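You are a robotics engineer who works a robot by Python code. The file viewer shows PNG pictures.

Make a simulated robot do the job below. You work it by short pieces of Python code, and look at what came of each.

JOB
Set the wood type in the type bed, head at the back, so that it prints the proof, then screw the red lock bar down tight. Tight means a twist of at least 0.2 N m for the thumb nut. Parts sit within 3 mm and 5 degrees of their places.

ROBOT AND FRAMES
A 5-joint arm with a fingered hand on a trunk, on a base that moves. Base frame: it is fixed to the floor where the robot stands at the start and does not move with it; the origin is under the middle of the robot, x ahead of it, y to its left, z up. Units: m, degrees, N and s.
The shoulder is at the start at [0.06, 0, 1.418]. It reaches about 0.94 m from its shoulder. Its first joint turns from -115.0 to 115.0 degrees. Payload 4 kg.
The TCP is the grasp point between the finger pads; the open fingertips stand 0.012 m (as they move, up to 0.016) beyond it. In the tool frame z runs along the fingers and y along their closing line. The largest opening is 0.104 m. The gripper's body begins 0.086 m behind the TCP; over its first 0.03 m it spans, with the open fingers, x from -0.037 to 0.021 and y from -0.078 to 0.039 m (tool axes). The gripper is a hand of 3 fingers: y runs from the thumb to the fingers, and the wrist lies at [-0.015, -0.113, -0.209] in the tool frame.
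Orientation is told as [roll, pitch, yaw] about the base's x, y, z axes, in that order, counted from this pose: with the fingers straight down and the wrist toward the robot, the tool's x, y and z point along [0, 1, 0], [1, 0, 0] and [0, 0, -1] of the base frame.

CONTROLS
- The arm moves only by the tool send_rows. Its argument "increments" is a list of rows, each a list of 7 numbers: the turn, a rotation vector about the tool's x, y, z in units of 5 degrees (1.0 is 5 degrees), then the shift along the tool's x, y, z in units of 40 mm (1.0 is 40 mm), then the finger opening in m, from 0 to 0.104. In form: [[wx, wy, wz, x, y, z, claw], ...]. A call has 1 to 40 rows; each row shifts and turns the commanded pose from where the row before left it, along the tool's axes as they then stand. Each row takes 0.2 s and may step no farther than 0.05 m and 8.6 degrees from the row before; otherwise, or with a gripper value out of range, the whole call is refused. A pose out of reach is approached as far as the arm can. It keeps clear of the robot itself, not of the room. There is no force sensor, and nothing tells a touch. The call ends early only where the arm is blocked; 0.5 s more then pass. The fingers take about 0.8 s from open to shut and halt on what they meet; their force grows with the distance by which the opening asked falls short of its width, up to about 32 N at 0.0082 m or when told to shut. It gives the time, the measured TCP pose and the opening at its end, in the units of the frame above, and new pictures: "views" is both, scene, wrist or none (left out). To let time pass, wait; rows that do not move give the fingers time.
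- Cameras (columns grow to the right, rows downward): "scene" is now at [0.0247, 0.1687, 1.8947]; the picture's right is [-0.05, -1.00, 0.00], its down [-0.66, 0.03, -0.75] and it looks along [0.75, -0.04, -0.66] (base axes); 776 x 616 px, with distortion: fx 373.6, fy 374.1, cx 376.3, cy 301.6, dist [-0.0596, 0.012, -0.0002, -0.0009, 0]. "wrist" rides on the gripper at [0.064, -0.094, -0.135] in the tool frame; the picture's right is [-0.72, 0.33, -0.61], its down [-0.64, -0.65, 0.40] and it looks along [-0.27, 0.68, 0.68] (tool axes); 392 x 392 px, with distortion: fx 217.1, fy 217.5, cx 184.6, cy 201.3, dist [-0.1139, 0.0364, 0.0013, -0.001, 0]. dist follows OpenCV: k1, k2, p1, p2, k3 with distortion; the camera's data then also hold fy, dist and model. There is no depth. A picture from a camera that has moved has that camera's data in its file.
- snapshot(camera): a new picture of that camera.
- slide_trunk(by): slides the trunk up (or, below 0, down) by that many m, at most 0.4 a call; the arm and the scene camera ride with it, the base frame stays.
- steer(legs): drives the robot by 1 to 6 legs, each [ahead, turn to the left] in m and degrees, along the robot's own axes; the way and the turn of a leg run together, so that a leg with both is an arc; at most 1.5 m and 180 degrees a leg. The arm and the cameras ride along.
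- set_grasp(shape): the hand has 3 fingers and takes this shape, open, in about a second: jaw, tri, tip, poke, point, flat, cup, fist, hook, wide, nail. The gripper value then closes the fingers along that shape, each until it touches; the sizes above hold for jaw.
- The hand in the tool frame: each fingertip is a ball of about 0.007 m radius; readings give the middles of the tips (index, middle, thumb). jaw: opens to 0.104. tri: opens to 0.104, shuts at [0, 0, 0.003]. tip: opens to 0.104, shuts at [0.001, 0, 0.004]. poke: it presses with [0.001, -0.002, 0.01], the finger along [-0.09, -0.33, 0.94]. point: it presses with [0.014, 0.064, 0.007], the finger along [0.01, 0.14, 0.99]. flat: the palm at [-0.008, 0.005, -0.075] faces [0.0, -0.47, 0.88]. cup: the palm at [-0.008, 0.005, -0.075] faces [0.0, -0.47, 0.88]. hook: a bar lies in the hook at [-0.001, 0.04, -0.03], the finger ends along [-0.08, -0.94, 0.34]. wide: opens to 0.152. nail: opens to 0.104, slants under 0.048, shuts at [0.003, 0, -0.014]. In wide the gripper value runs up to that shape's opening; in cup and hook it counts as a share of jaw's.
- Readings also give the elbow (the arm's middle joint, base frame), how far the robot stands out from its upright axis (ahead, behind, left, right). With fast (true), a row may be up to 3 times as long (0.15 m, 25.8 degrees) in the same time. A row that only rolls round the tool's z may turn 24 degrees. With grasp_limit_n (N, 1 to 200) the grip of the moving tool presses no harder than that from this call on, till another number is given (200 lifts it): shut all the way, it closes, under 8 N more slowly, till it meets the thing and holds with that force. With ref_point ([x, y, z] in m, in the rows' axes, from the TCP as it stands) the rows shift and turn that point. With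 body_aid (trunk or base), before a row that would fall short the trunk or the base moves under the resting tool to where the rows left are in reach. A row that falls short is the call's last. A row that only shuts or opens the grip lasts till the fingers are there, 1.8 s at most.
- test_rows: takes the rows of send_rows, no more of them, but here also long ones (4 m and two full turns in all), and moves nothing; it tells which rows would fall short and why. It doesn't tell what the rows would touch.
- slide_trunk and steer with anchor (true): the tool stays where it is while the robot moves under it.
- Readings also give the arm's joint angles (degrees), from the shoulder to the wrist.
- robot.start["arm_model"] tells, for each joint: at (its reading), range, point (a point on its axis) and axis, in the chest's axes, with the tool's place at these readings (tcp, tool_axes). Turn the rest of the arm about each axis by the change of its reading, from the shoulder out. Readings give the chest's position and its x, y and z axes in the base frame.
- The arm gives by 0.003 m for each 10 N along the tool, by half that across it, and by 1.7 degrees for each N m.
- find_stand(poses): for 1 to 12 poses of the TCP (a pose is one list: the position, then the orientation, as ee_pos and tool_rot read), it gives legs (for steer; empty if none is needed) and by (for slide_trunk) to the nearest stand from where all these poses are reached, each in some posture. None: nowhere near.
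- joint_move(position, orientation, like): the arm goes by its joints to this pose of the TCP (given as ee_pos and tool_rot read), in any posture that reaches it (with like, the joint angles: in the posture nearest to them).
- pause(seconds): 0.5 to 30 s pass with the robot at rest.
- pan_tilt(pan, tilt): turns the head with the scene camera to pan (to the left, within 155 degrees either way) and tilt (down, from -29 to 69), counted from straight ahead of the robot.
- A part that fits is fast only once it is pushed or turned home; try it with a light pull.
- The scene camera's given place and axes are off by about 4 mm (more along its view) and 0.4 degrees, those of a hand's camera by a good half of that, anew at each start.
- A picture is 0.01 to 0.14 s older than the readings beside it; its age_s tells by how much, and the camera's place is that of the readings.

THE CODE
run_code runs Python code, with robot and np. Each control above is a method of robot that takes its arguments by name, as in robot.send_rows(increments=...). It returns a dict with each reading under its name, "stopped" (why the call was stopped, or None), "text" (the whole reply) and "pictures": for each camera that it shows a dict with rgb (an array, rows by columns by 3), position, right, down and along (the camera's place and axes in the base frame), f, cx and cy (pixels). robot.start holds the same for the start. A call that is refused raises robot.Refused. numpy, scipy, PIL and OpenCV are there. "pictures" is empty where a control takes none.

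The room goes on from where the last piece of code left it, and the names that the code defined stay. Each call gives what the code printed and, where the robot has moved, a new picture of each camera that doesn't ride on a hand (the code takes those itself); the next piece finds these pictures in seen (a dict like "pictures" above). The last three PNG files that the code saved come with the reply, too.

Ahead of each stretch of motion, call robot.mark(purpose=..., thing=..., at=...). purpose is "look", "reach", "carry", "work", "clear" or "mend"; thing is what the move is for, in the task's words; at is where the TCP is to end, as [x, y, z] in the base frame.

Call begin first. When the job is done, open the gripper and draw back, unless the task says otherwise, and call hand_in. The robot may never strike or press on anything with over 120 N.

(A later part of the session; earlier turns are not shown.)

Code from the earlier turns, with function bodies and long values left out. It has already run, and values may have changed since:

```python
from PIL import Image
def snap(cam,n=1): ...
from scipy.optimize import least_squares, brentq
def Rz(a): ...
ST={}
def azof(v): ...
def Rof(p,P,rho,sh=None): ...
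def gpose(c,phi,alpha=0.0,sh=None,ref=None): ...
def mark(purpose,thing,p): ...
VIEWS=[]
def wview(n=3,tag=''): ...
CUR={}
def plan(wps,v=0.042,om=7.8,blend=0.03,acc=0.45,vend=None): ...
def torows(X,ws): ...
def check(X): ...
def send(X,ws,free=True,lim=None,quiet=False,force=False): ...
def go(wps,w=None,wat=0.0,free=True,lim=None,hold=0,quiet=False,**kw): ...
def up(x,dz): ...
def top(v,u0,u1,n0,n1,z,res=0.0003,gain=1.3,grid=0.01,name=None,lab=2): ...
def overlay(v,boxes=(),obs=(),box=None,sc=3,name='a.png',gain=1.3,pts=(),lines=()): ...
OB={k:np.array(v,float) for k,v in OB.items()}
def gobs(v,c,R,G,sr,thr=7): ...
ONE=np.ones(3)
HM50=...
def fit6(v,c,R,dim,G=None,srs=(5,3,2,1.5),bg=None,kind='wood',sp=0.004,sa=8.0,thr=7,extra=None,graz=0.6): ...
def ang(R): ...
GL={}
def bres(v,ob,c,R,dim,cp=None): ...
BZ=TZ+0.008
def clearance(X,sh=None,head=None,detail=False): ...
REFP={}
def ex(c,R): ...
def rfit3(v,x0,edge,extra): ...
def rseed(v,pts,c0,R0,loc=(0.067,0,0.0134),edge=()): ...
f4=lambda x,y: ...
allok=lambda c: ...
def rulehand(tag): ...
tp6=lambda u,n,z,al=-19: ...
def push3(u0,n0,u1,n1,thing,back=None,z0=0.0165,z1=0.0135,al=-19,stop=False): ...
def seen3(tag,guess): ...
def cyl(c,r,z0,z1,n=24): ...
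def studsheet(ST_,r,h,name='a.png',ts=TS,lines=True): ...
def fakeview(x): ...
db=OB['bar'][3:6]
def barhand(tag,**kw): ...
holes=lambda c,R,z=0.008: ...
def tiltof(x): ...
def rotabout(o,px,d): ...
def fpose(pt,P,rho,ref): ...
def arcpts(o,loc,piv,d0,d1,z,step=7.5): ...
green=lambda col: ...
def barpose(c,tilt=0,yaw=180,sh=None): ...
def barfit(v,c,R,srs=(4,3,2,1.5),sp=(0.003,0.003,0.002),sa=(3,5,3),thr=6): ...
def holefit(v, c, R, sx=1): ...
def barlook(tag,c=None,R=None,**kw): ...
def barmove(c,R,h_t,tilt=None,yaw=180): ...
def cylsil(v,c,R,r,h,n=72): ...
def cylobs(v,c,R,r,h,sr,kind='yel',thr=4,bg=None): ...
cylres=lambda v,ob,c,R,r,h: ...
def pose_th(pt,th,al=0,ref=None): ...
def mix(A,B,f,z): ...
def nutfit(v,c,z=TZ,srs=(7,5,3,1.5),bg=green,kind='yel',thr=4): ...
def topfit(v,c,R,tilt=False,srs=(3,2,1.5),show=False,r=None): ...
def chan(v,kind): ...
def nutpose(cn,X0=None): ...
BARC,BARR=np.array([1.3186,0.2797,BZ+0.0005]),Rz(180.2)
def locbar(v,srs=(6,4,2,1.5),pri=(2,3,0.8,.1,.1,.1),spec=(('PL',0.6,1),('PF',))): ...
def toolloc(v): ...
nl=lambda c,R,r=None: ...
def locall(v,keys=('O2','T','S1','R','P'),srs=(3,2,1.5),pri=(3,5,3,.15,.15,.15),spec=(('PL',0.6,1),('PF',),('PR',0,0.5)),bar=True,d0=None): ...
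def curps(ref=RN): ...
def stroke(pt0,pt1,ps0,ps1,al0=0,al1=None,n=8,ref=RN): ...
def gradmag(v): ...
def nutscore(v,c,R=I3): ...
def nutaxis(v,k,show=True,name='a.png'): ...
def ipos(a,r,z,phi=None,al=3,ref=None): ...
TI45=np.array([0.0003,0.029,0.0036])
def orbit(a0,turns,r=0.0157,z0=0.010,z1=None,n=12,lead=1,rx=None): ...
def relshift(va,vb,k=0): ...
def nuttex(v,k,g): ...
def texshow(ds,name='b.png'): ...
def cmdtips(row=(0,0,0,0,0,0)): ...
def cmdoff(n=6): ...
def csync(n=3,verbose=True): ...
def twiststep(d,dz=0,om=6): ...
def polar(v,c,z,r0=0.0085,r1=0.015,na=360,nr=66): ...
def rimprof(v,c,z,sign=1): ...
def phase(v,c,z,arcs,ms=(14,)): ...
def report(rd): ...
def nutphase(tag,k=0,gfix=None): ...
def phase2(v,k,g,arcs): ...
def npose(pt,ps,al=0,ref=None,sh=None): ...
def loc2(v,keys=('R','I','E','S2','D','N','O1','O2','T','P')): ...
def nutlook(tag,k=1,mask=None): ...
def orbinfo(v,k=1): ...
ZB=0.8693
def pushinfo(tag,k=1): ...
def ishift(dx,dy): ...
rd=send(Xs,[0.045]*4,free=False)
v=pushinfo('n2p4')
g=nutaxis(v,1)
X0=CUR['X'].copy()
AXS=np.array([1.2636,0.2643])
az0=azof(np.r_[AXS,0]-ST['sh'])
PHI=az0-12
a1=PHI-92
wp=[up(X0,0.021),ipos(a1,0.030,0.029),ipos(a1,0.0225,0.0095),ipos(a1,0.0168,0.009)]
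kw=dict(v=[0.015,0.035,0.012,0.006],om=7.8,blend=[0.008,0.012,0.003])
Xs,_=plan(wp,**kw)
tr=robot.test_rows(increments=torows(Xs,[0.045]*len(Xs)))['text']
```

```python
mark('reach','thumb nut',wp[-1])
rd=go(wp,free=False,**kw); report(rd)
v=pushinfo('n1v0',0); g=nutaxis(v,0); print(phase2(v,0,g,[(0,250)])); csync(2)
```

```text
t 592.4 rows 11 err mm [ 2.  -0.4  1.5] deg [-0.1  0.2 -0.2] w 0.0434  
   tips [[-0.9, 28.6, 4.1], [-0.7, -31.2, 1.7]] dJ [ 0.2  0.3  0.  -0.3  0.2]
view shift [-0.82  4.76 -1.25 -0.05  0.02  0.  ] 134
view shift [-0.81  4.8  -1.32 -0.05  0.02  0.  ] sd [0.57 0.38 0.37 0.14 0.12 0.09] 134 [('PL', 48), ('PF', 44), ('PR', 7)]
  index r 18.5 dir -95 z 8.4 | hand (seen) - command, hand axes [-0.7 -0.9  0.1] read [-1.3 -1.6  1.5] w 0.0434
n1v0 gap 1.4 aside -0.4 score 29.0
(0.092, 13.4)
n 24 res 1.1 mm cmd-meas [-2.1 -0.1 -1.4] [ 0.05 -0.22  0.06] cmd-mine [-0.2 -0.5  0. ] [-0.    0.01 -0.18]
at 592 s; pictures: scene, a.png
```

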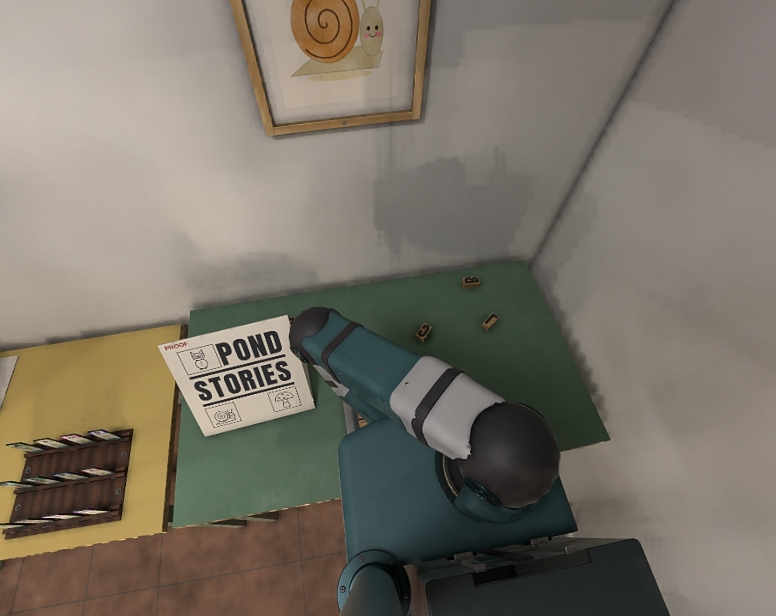

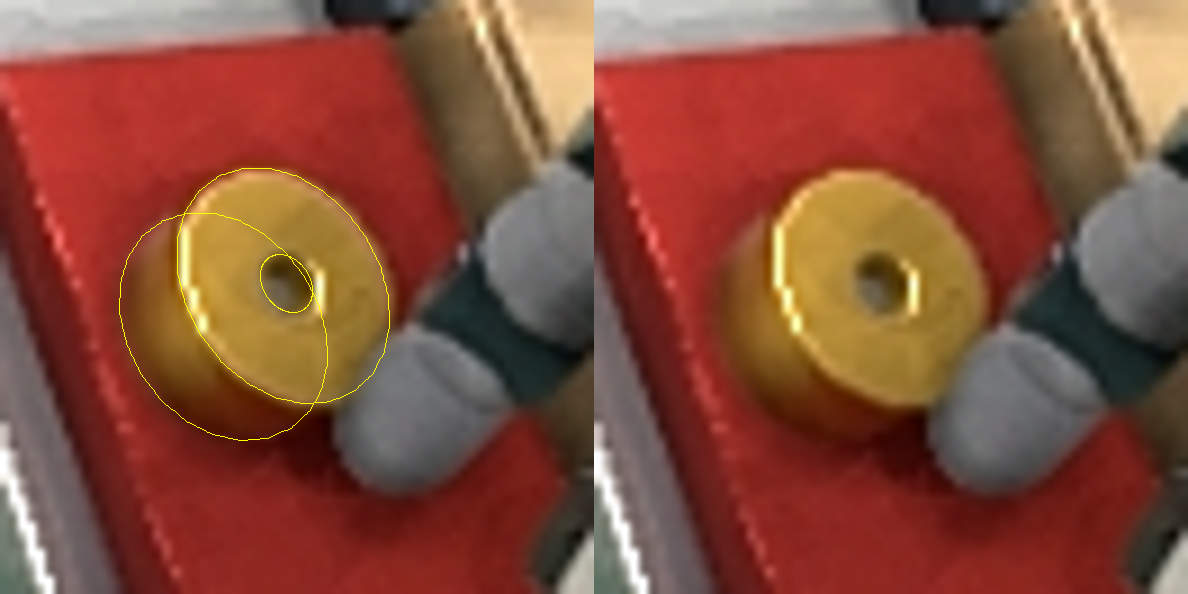

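```python
mark('work','thumb nut',ishift(0.01,-0.011))
Xs=np.array([ishift(0.0035,-0.001),ishift(0.006,-0.0035),ishift(0.0085,-0.007),ishift(0.0098,-0.0105)])
rd=send(Xs,[0.045]*4,free=False); report(rd); print('   chest',rd['chest position'])
v=pushinfo('n1v1',0); g=nutaxis(v,0); print(phase2(v,0,g,[(0,250)]))
```

```text
t 593.7 rows 4 err mm [3.9 3.8 0.3] deg [ 0.1  0.1 -2.6] w 0.0522  
   tips [[-2.0, 34.9, 4.1], [-0.7, -31.2, 1.7]] dJ [ 2.9  0.3 -0.1 -0.3 -0.2]
   chest [1.2011, -0.722, 1.4179]
view shift [-0.25  5.75 -0.08 -0.01  0.03 -0.05] 133
view shift [-0.27  5.8  -0.05 -0.02  0.04 -0.08] sd [0.58 0.39 0.39 0.14 0.12 0.1 ] 132 [('PL', 48), ('PF', 45), ('PR', 15)]
  index r 15.8 dir -103 z 8.1 | hand (seen) - command, hand axes [-6.   1.6  0.2] read [-5.4  0.5  0.3] w 0.0522
n1v1 gap 1.3 aside -0.0 score 26.5
(0.105, 11.5)
at 594 s; pictures: scene, a.png
```

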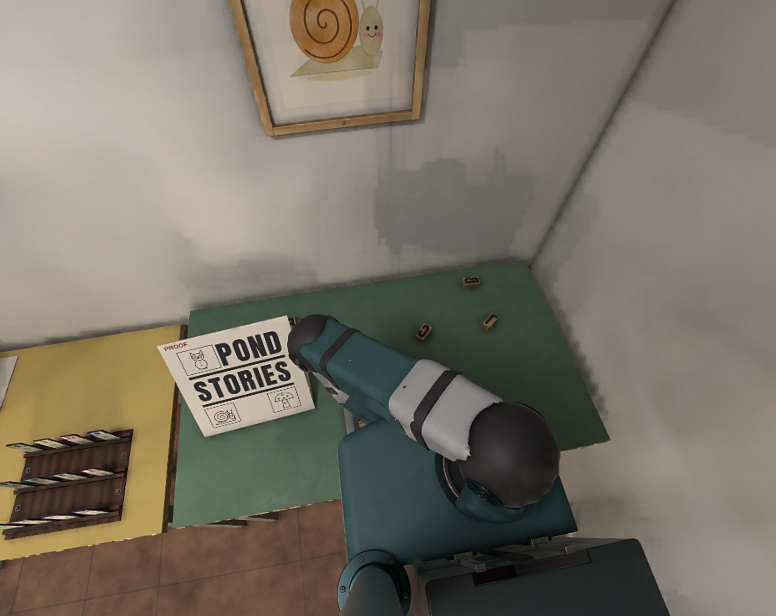

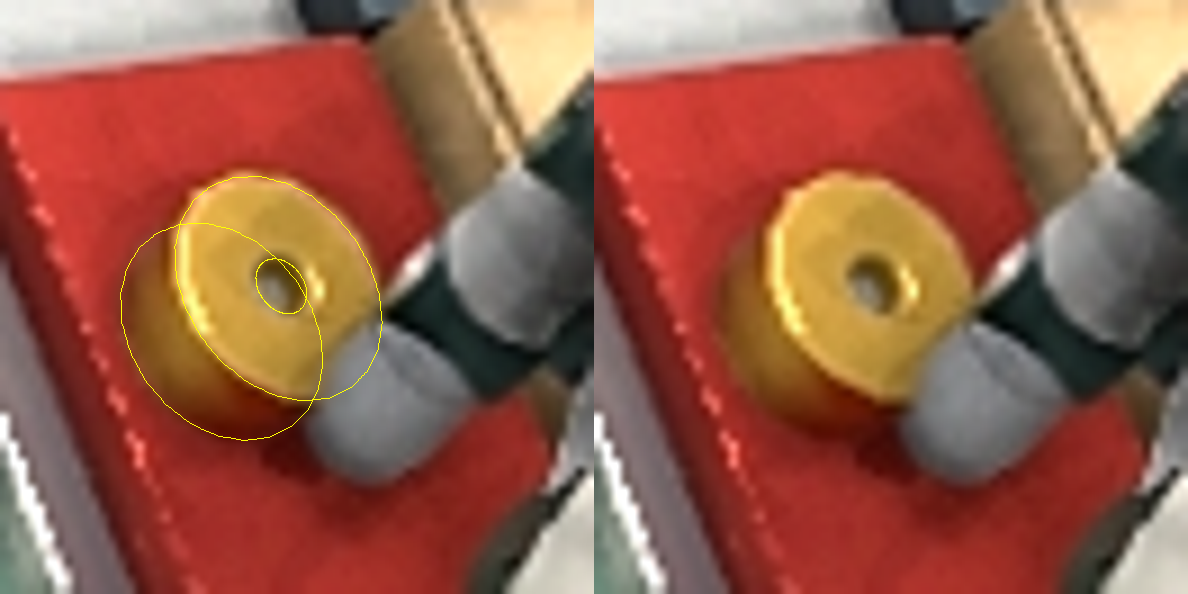

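```python
Xs=np.array([ishift(0.0004,-0.0014),ishift(0.0006,-0.0028)])
rd=send(Xs,[0.045]*2,free=False); report(rd)
v=pushinfo('n1v2',0); g=nutaxis(v,0,name='b.png'); print(phase2(v,0,g,[(0,250)]))
mark('clear','thumb nut',ishift(-0.018,0.006))
Xs=np.array([ishift(-0.004,0.0025),ishift(-0.009,0.005),ishift(-0.015,0.006),ishift(-0.018,0.006)])
rd=send(Xs,[0.045]*4,free=False); report(rd)
v=pushinfo('n1v3',0); g=nutaxis(v,0); print(phase2(v,0,g,[(-20,270)])); overlay(v,sc=2.5,name='c.png')
```

```text
t 595.0 rows 2 err mm [ 3.3  6.8 -0.1] deg [ 0.3 -0.1 -3.1] w 0.0496  
   tips [[-0.4, 32.1, 3.8], [-0.7, -31.2, 1.7]] dJ [ 3.7 -0.   0.2 -0.5 -0.5]
view shift [ 0.21  4.58 -0.    0.02  0.05 -0.03] 131
view shift [ 0.3   4.54 -0.03  0.03  0.07 -0.04] sd [0.58 0.39 0.39 0.14 0.11 0.09] 131 [('PL', 50), ('PF', 45), ('PR', 18)]
  index r 16.4 dir -118 z 8.4 | hand (seen) - command, hand axes [-7.1  3.3 -0.1] read [-6.8  3.3 -0.1] w 0.0496
n1v2 gap 1.9 aside -0.9 score 27.1
(0.068, 12.8)
t 596.3 rows 4 err mm [ 0.4  0.7 -0.4] deg [ 0.  -0.  -0.4] w 0.0451  
   tips [[0.2, 29.7, 4.6], [-0.7, -31.2, 1.7]] dJ [ 0.5 -0.  -0.1  0.2 -0. ]
view shift [ 0.62  4.16 -0.15 -0.01 -0.04  0.05] 133
view shift [ 0.63  4.18 -0.15 -0.01 -0.05  0.06] sd [0.56 0.37 0.37 0.14 0.11 0.09] 134 [('PL', 50), ('PF', 47), ('PR', 19)]
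  index r 26.1 dir -107 z 7.2 | hand (seen) - command, hand axes [-1.1 -0.4 -0.5] read [-0.8  0.3 -0.4] w 0.0451
n1v3 gap 1.2 aside 0.0 score 30.1
(0.104, 11.8)
at 596 s; pictures: scene, b.png, a.png, c.png
```

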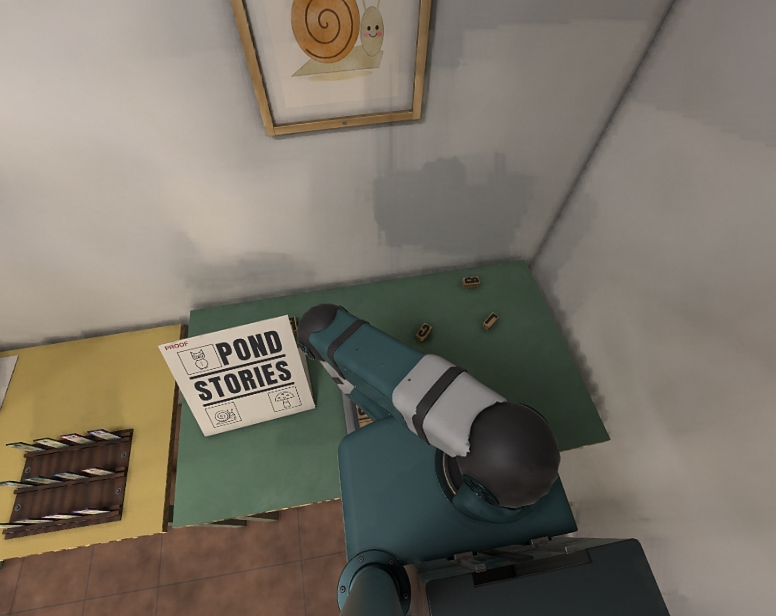

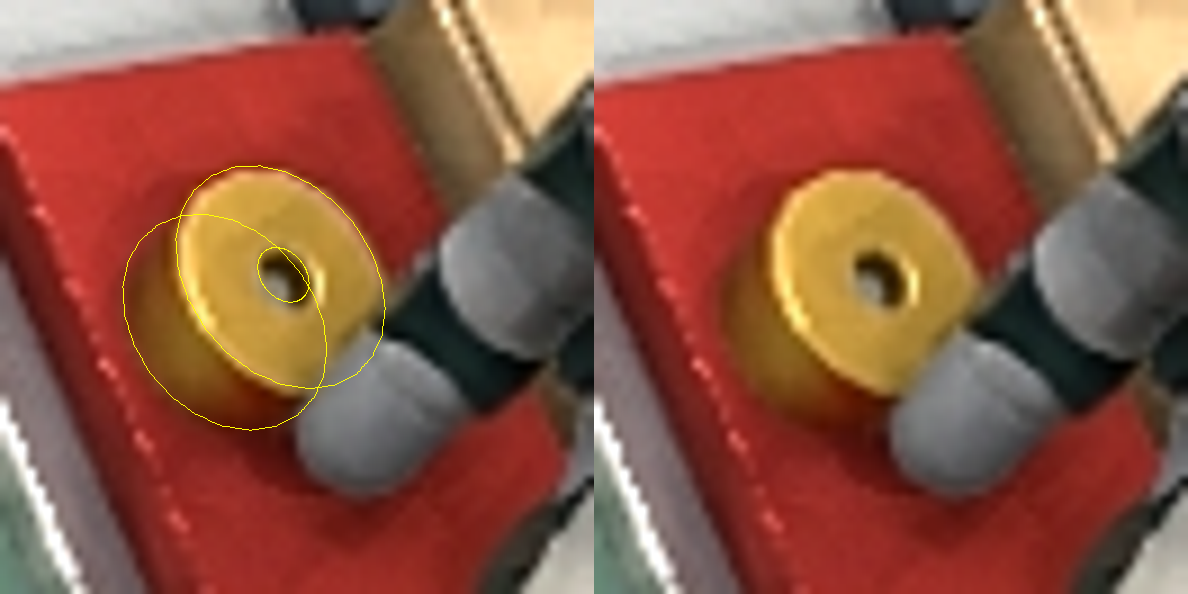

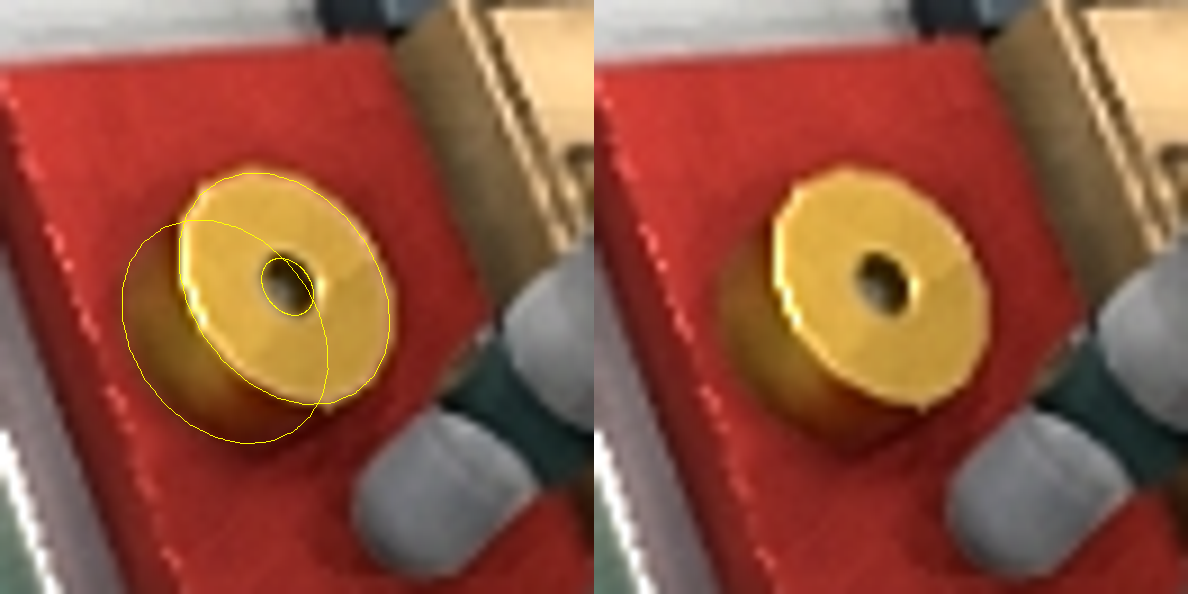

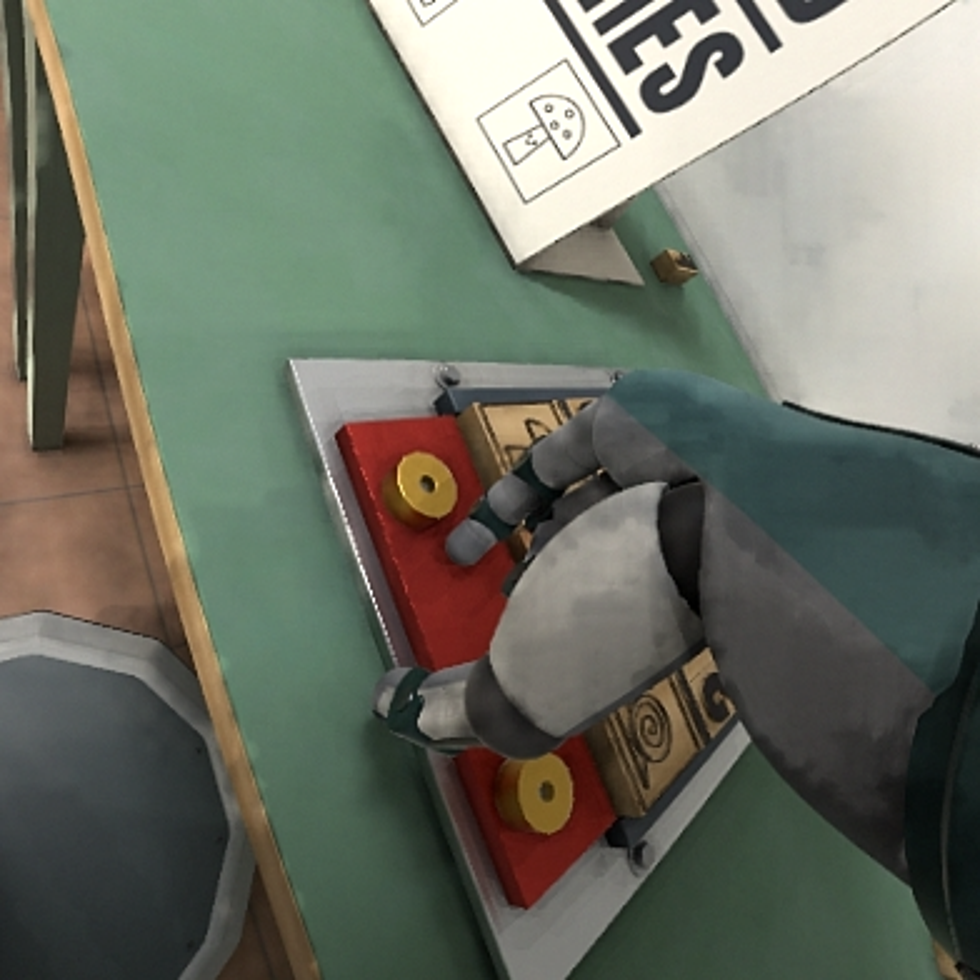

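```python
csync(2); X0=CUR['X'].copy()
Xe=gpose((1.52,0.40,0.965),-15,0)[0]; wp=[up(X0,0.045),Xe]
kw=dict(blend=0.025,v=[0.025,0.042]); Xs,idx=plan(wp,**kw); print(len(Xs),clearance(Xs[2:]),check(Xs)[0].max(0).round(0),check(Xs)[1].any())
tr=robot.test_rows(increments=torows(Xs,[0.1]*len(Xs)))['text']; print(tr[:100]); assert tr.startswith('every row')
mark('clear','red lock bar',Xe)
rd=go(wp,w=0.104,wat=1.1,**kw)
v=wview(1,'final'); v['mask']=HM50; overlay(v,sc=2.7,gain=1.4,name='a.png')
```

```text
n 24 res 1.1 mm cmd-meas [ 0.  -1.2  0.6] [-0.03  0.04  0.35] cmd-mine [ 0.5 -0.5  0.2] [-0.01  0.01 -0.08]
12 {'table': 0.07, 'wall': 0.356, 'card': 0.219, 'rwall': 0.394} [ 25. 102. 148. -73.   0.] True
would fall short: row 3 (row 3: the arm would meet the robot's body; short by 0.011 m and 2.0 degree
Traceback (most recent call last):
  File "code288", line 4, in <module>
    tr=robot.test_rows(increments=torows(Xs,[0.1]*len(Xs)))['text']; print(tr[:100]); assert tr.startswith('every row')
                                                                                             ~~~~~~~~~~~~~^^^^^^^^^^^^^
AssertionError
at 596 s; pictures: scene
```

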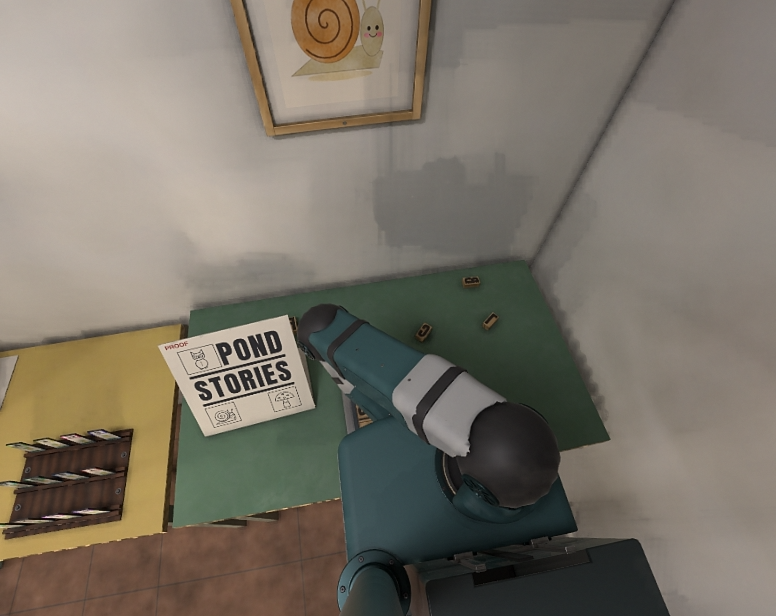

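```python
Xe=gpose((1.54,0.41,0.96),-15,0)[0]
done=False
for mid in ((1.36,0.32,0.925),(1.36,0.35,0.925),(1.36,0.37,0.925)):
    Xm=mix(X0,Xe,0.3,0.92); Xm[:3]=mid; wp=[up(X0,0.032),Xm,Xe]
    kw=dict(blend=[0.012,0.05],v=[0.02,0.04,0.042]); Xs,idx=plan(wp,**kw)
    tr=robot.test_rows(increments=torows(Xs,[0.1]*len(Xs)))['text']; print(mid,len(Xs),clearance(Xs[2:]),check(Xs)[1].any(),tr[:90])
    if tr.startswith('every row') and not check(Xs)[1].any(): done=True; break
assert done
mark('clear','red lock bar',Xe)
rd=go(wp,w=0.104,wat=1.6,**kw)
v=wview(1,'final'); v['mask']=HM50; overlay(v,sc=2.7,gain=1.4,name='a.png')
```

```text
(1.36, 0.32, 0.925) 12 {'table': 0.058, 'wall': 0.346, 'card': 0.21, 'rwall': 0.376} False every row is in reach
fingertips at the last pose, as now bent (base frame): [[1.522, -0.5
t 599.2 rows 12 err mm [ 1.4  0.7 -1.3] deg [-0.1  0.   0. ] w 0.0909
at 600 s; pictures: scene, a.png
```

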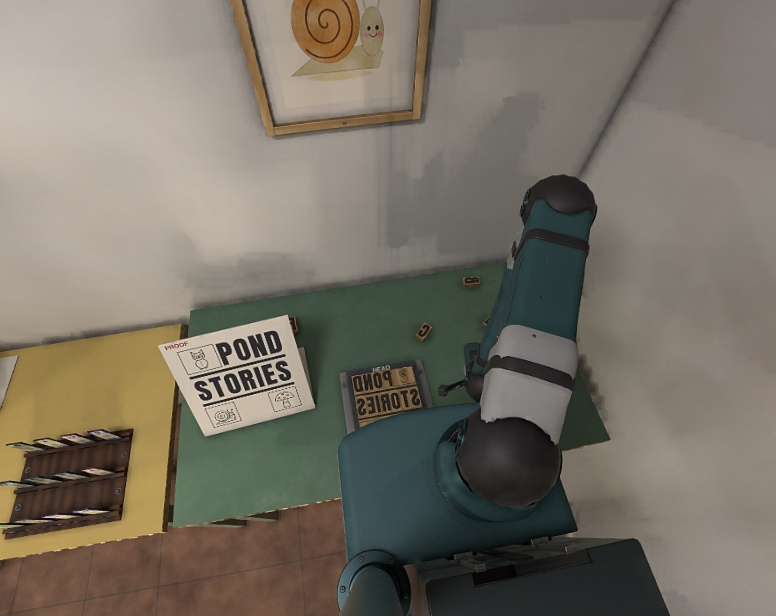

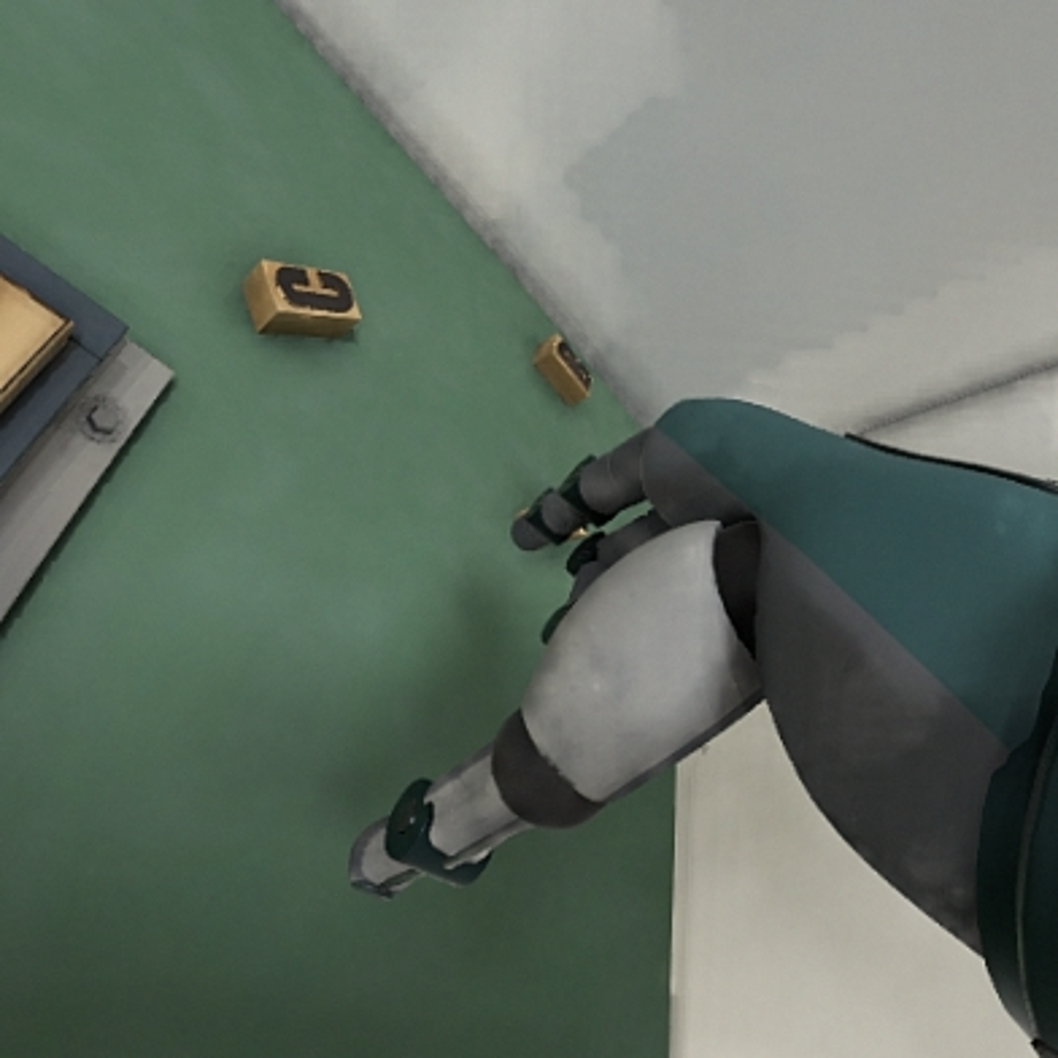

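```python
byt={x['tag']:x for x in VIEWS if x.get('tag')}
A=top(byt['n2n'],1.21,1.43,0.24,0.51,BZ+0.0228,res=0.00045,grid=0,gain=1.7).transpose(Image.FLIP_LEFT_RIGHT)
S=snap('scene',1); Bm=Image.fromarray(np.clip(S['rgbf']*1.1,0,255).astype(np.uint8)).crop((150,300,330,450)).resize((720,600),Image.BICUBIC)
o=Image.new('RGB',(A.width+720,600)); o.paste(A,(0,0)); o.paste(Bm,(A.width,0)); o.save('a.png')
Image.fromarray(np.clip(S['rgbf']*1.4,0,255).astype(np.uint8)).crop((320,340,450,440)).resize((910,700),Image.BICUBIC).save('b.png')
vv=byt['n2p4']
for k in ('D','N','O1','P','S2','E','I','R','O2','T'):
    c0,R0=REFP[k]; c2,R2,obs,e,sd=fit6(vv,c0.copy(),R0.copy(),OB[k][3:6],G=GL.get(k),kind='chr',srs=(2,1.5),sp=[0.004,0.004,0.0004],sa=[0.3,0.3,5]); print(k,((c2-c0)*1e3).round(1),ang(R2)[0].round(1),end=' | ')
print(); c2,R2,obs,e,sd=fit6(vv,BARC.copy(),BARR.copy(),db,kind='ng',graz=0.2,srs=(2,1.5),thr=6); print('bar',c2.round(4),ang(R2).round(1))
```

```text
D [ 0.3 -0.5  0.6] -179.6 | N [ 0.1 -0.5  0.3] 0.2 | O1 [-0.1  1.2 -0. ] 0.5 | P [-0.2  0.   0.1] 0.7 | S2 [ 0.  -2.8  1. ] -0.7 | E [0.1 0.1 0.3] -0.6 | I [0.4 1.4 0.3] -0.3 | R [ 0.3 -0.8  0.5] 0.5 | O2 [-0.9  0.1  0.3] 1.4 | T [-0.1 -3.2  0.2] 0.3 | 
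bar [1.3186 0.2793 0.8622] [-179.7   -0.2    0.1]
at 602 s; pictures: a.png, b.png
```

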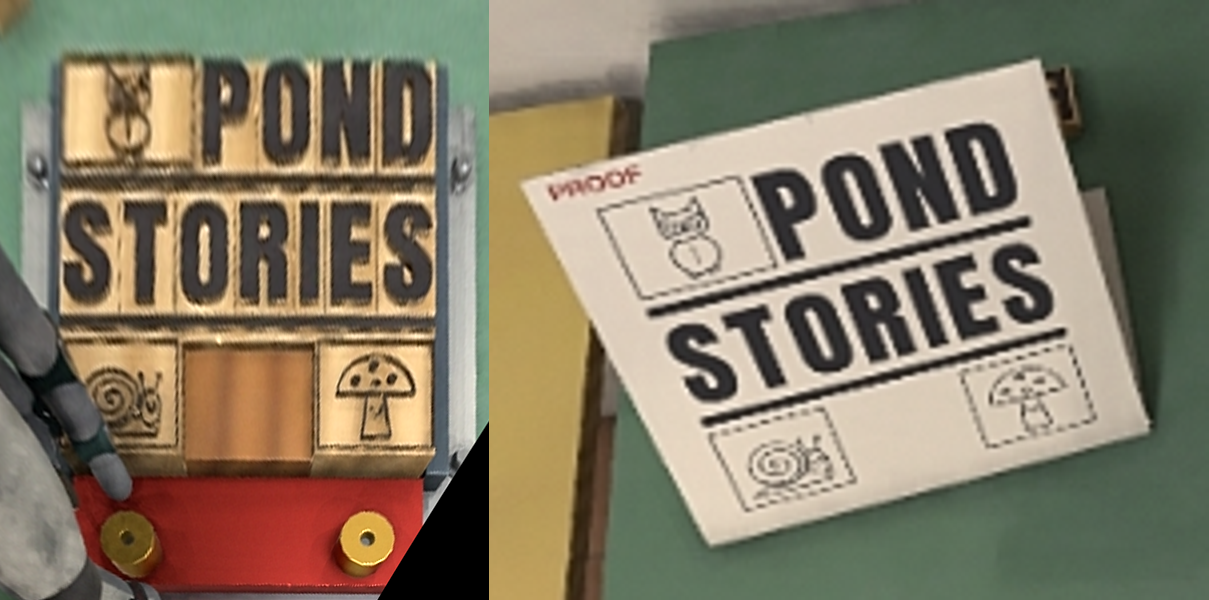

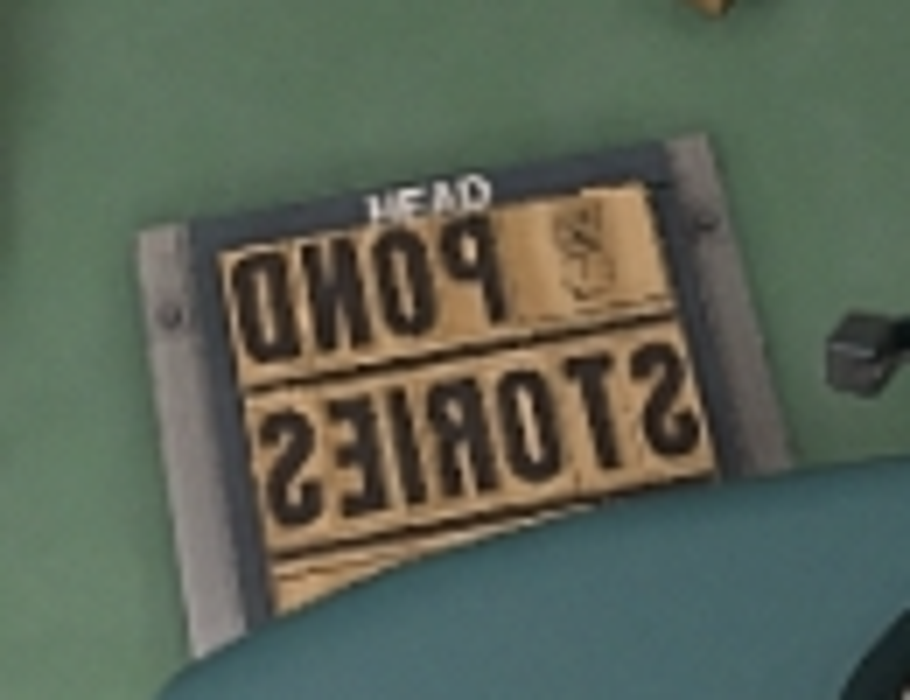

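```python
for t in ('n2p4','n2n','n2g'):
    vv=byt[t]; out=[]
    for k in ('D','N','O1','P','S2','E','I','R','O2','T'):
        c0,R0=REFP[k]; x=np.zeros(2)
        for sr in (2.5,1.5):
            og=gobs(vv,c0+np.r_[x,0]/1e3,R0,GL[k],sr)
            x=least_squares(lambda y:bres(vv,og,c0+np.r_[y,0]/1e3,R0,ONE),x,loss='soft_l1',f_scale=0.5).x
        out.append('%s %.1f,%.1f (n %.4f)'%(k,*x,c0[1]+x[1]/1e3))
    print(t,' | '.join(out))
top(byt['n2g'],1.22,1.42,0.30,0.50,BZ+0.0228,res=0.0002,gain=1.6,name='a.png')
```

```text
n2p4 D 0.2,1.0 (n 0.4600) | N 0.0,0.1 (n 0.4593) | O1 -0.0,0.7 (n 0.4609) | P -0.1,-0.3 (n 0.4606) | S2 0.1,-0.5 (n 0.3946) | E 0.2,-0.0 (n 0.3971) | I 0.3,1.8 (n 0.3972) | R 0.3,-0.5 (n 0.3937) | O2 -0.7,0.4 (n 0.3971) | T -0.2,-3.2 (n 0.3922)
n2n D 0.1,-0.2 (n 0.4588) | N 0.0,0.3 (n 0.4594) | O1 -0.0,-0.4 (n 0.4597) | P -0.1,-0.8 (n 0.4601) | S2 0.1,0.3 (n 0.3953) | E 0.2,0.0 (n 0.3971) | I 0.3,2.0 (n 0.3975) | R 0.3,0.2 (n 0.3944) | O2 -0.7,0.6 (n 0.3973) | T -0.2,-2.9 (n 0.3926)
n2g D 0.1,0.3 (n 0.4593) | N 0.1,0.1 (n 0.4592) | O1 -0.0,0.6 (n 0.4607) | P -0.2,0.4 (n 0.4612) | S2 -0.0,-0.1 (n 0.3949) | E 0.2,-0.5 (n 0.3967) | I 0.3,0.8 (n 0.3962) | R 0.3,-0.2 (n 0.3940) | O2 -0.7,0.5 (n 0.3972) | T -0.3,-3.2 (n 0.3922)
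at 602 s; pictures: a.png
```

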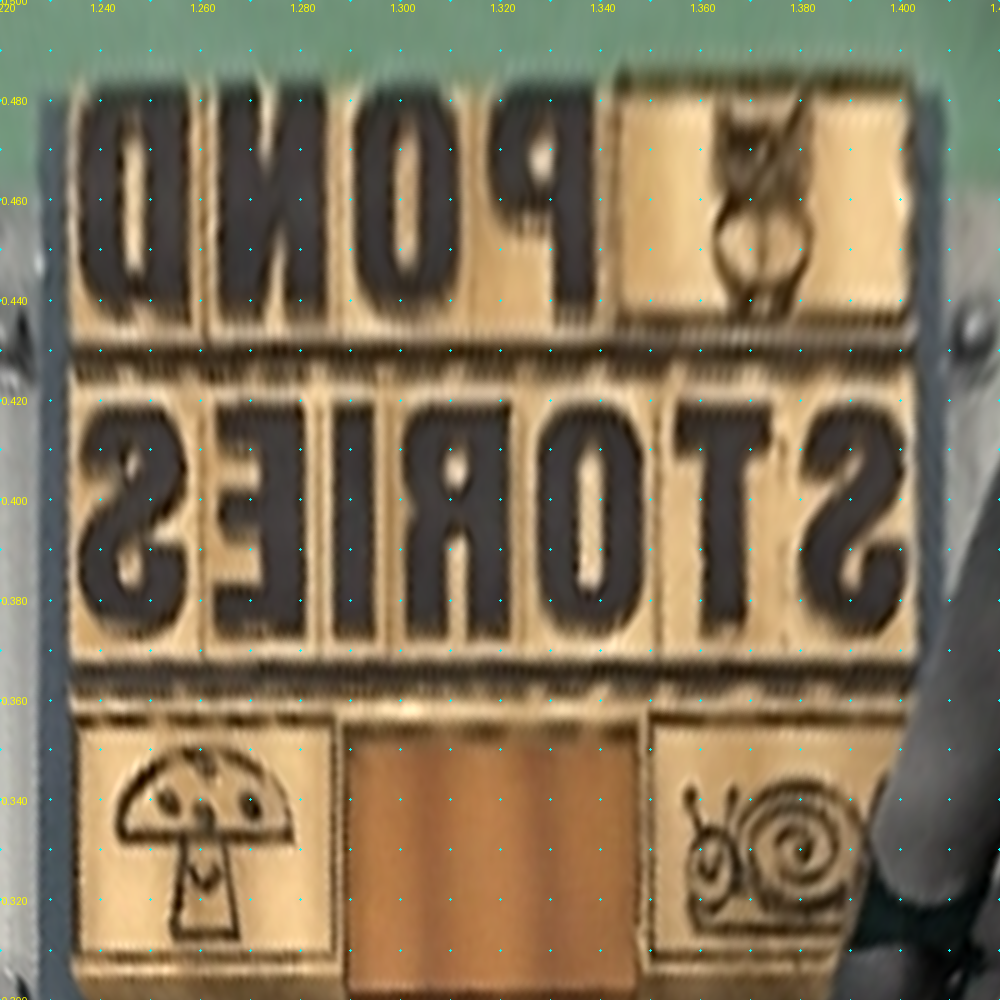

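Request:
hand_in()

```text
Handed in.
```

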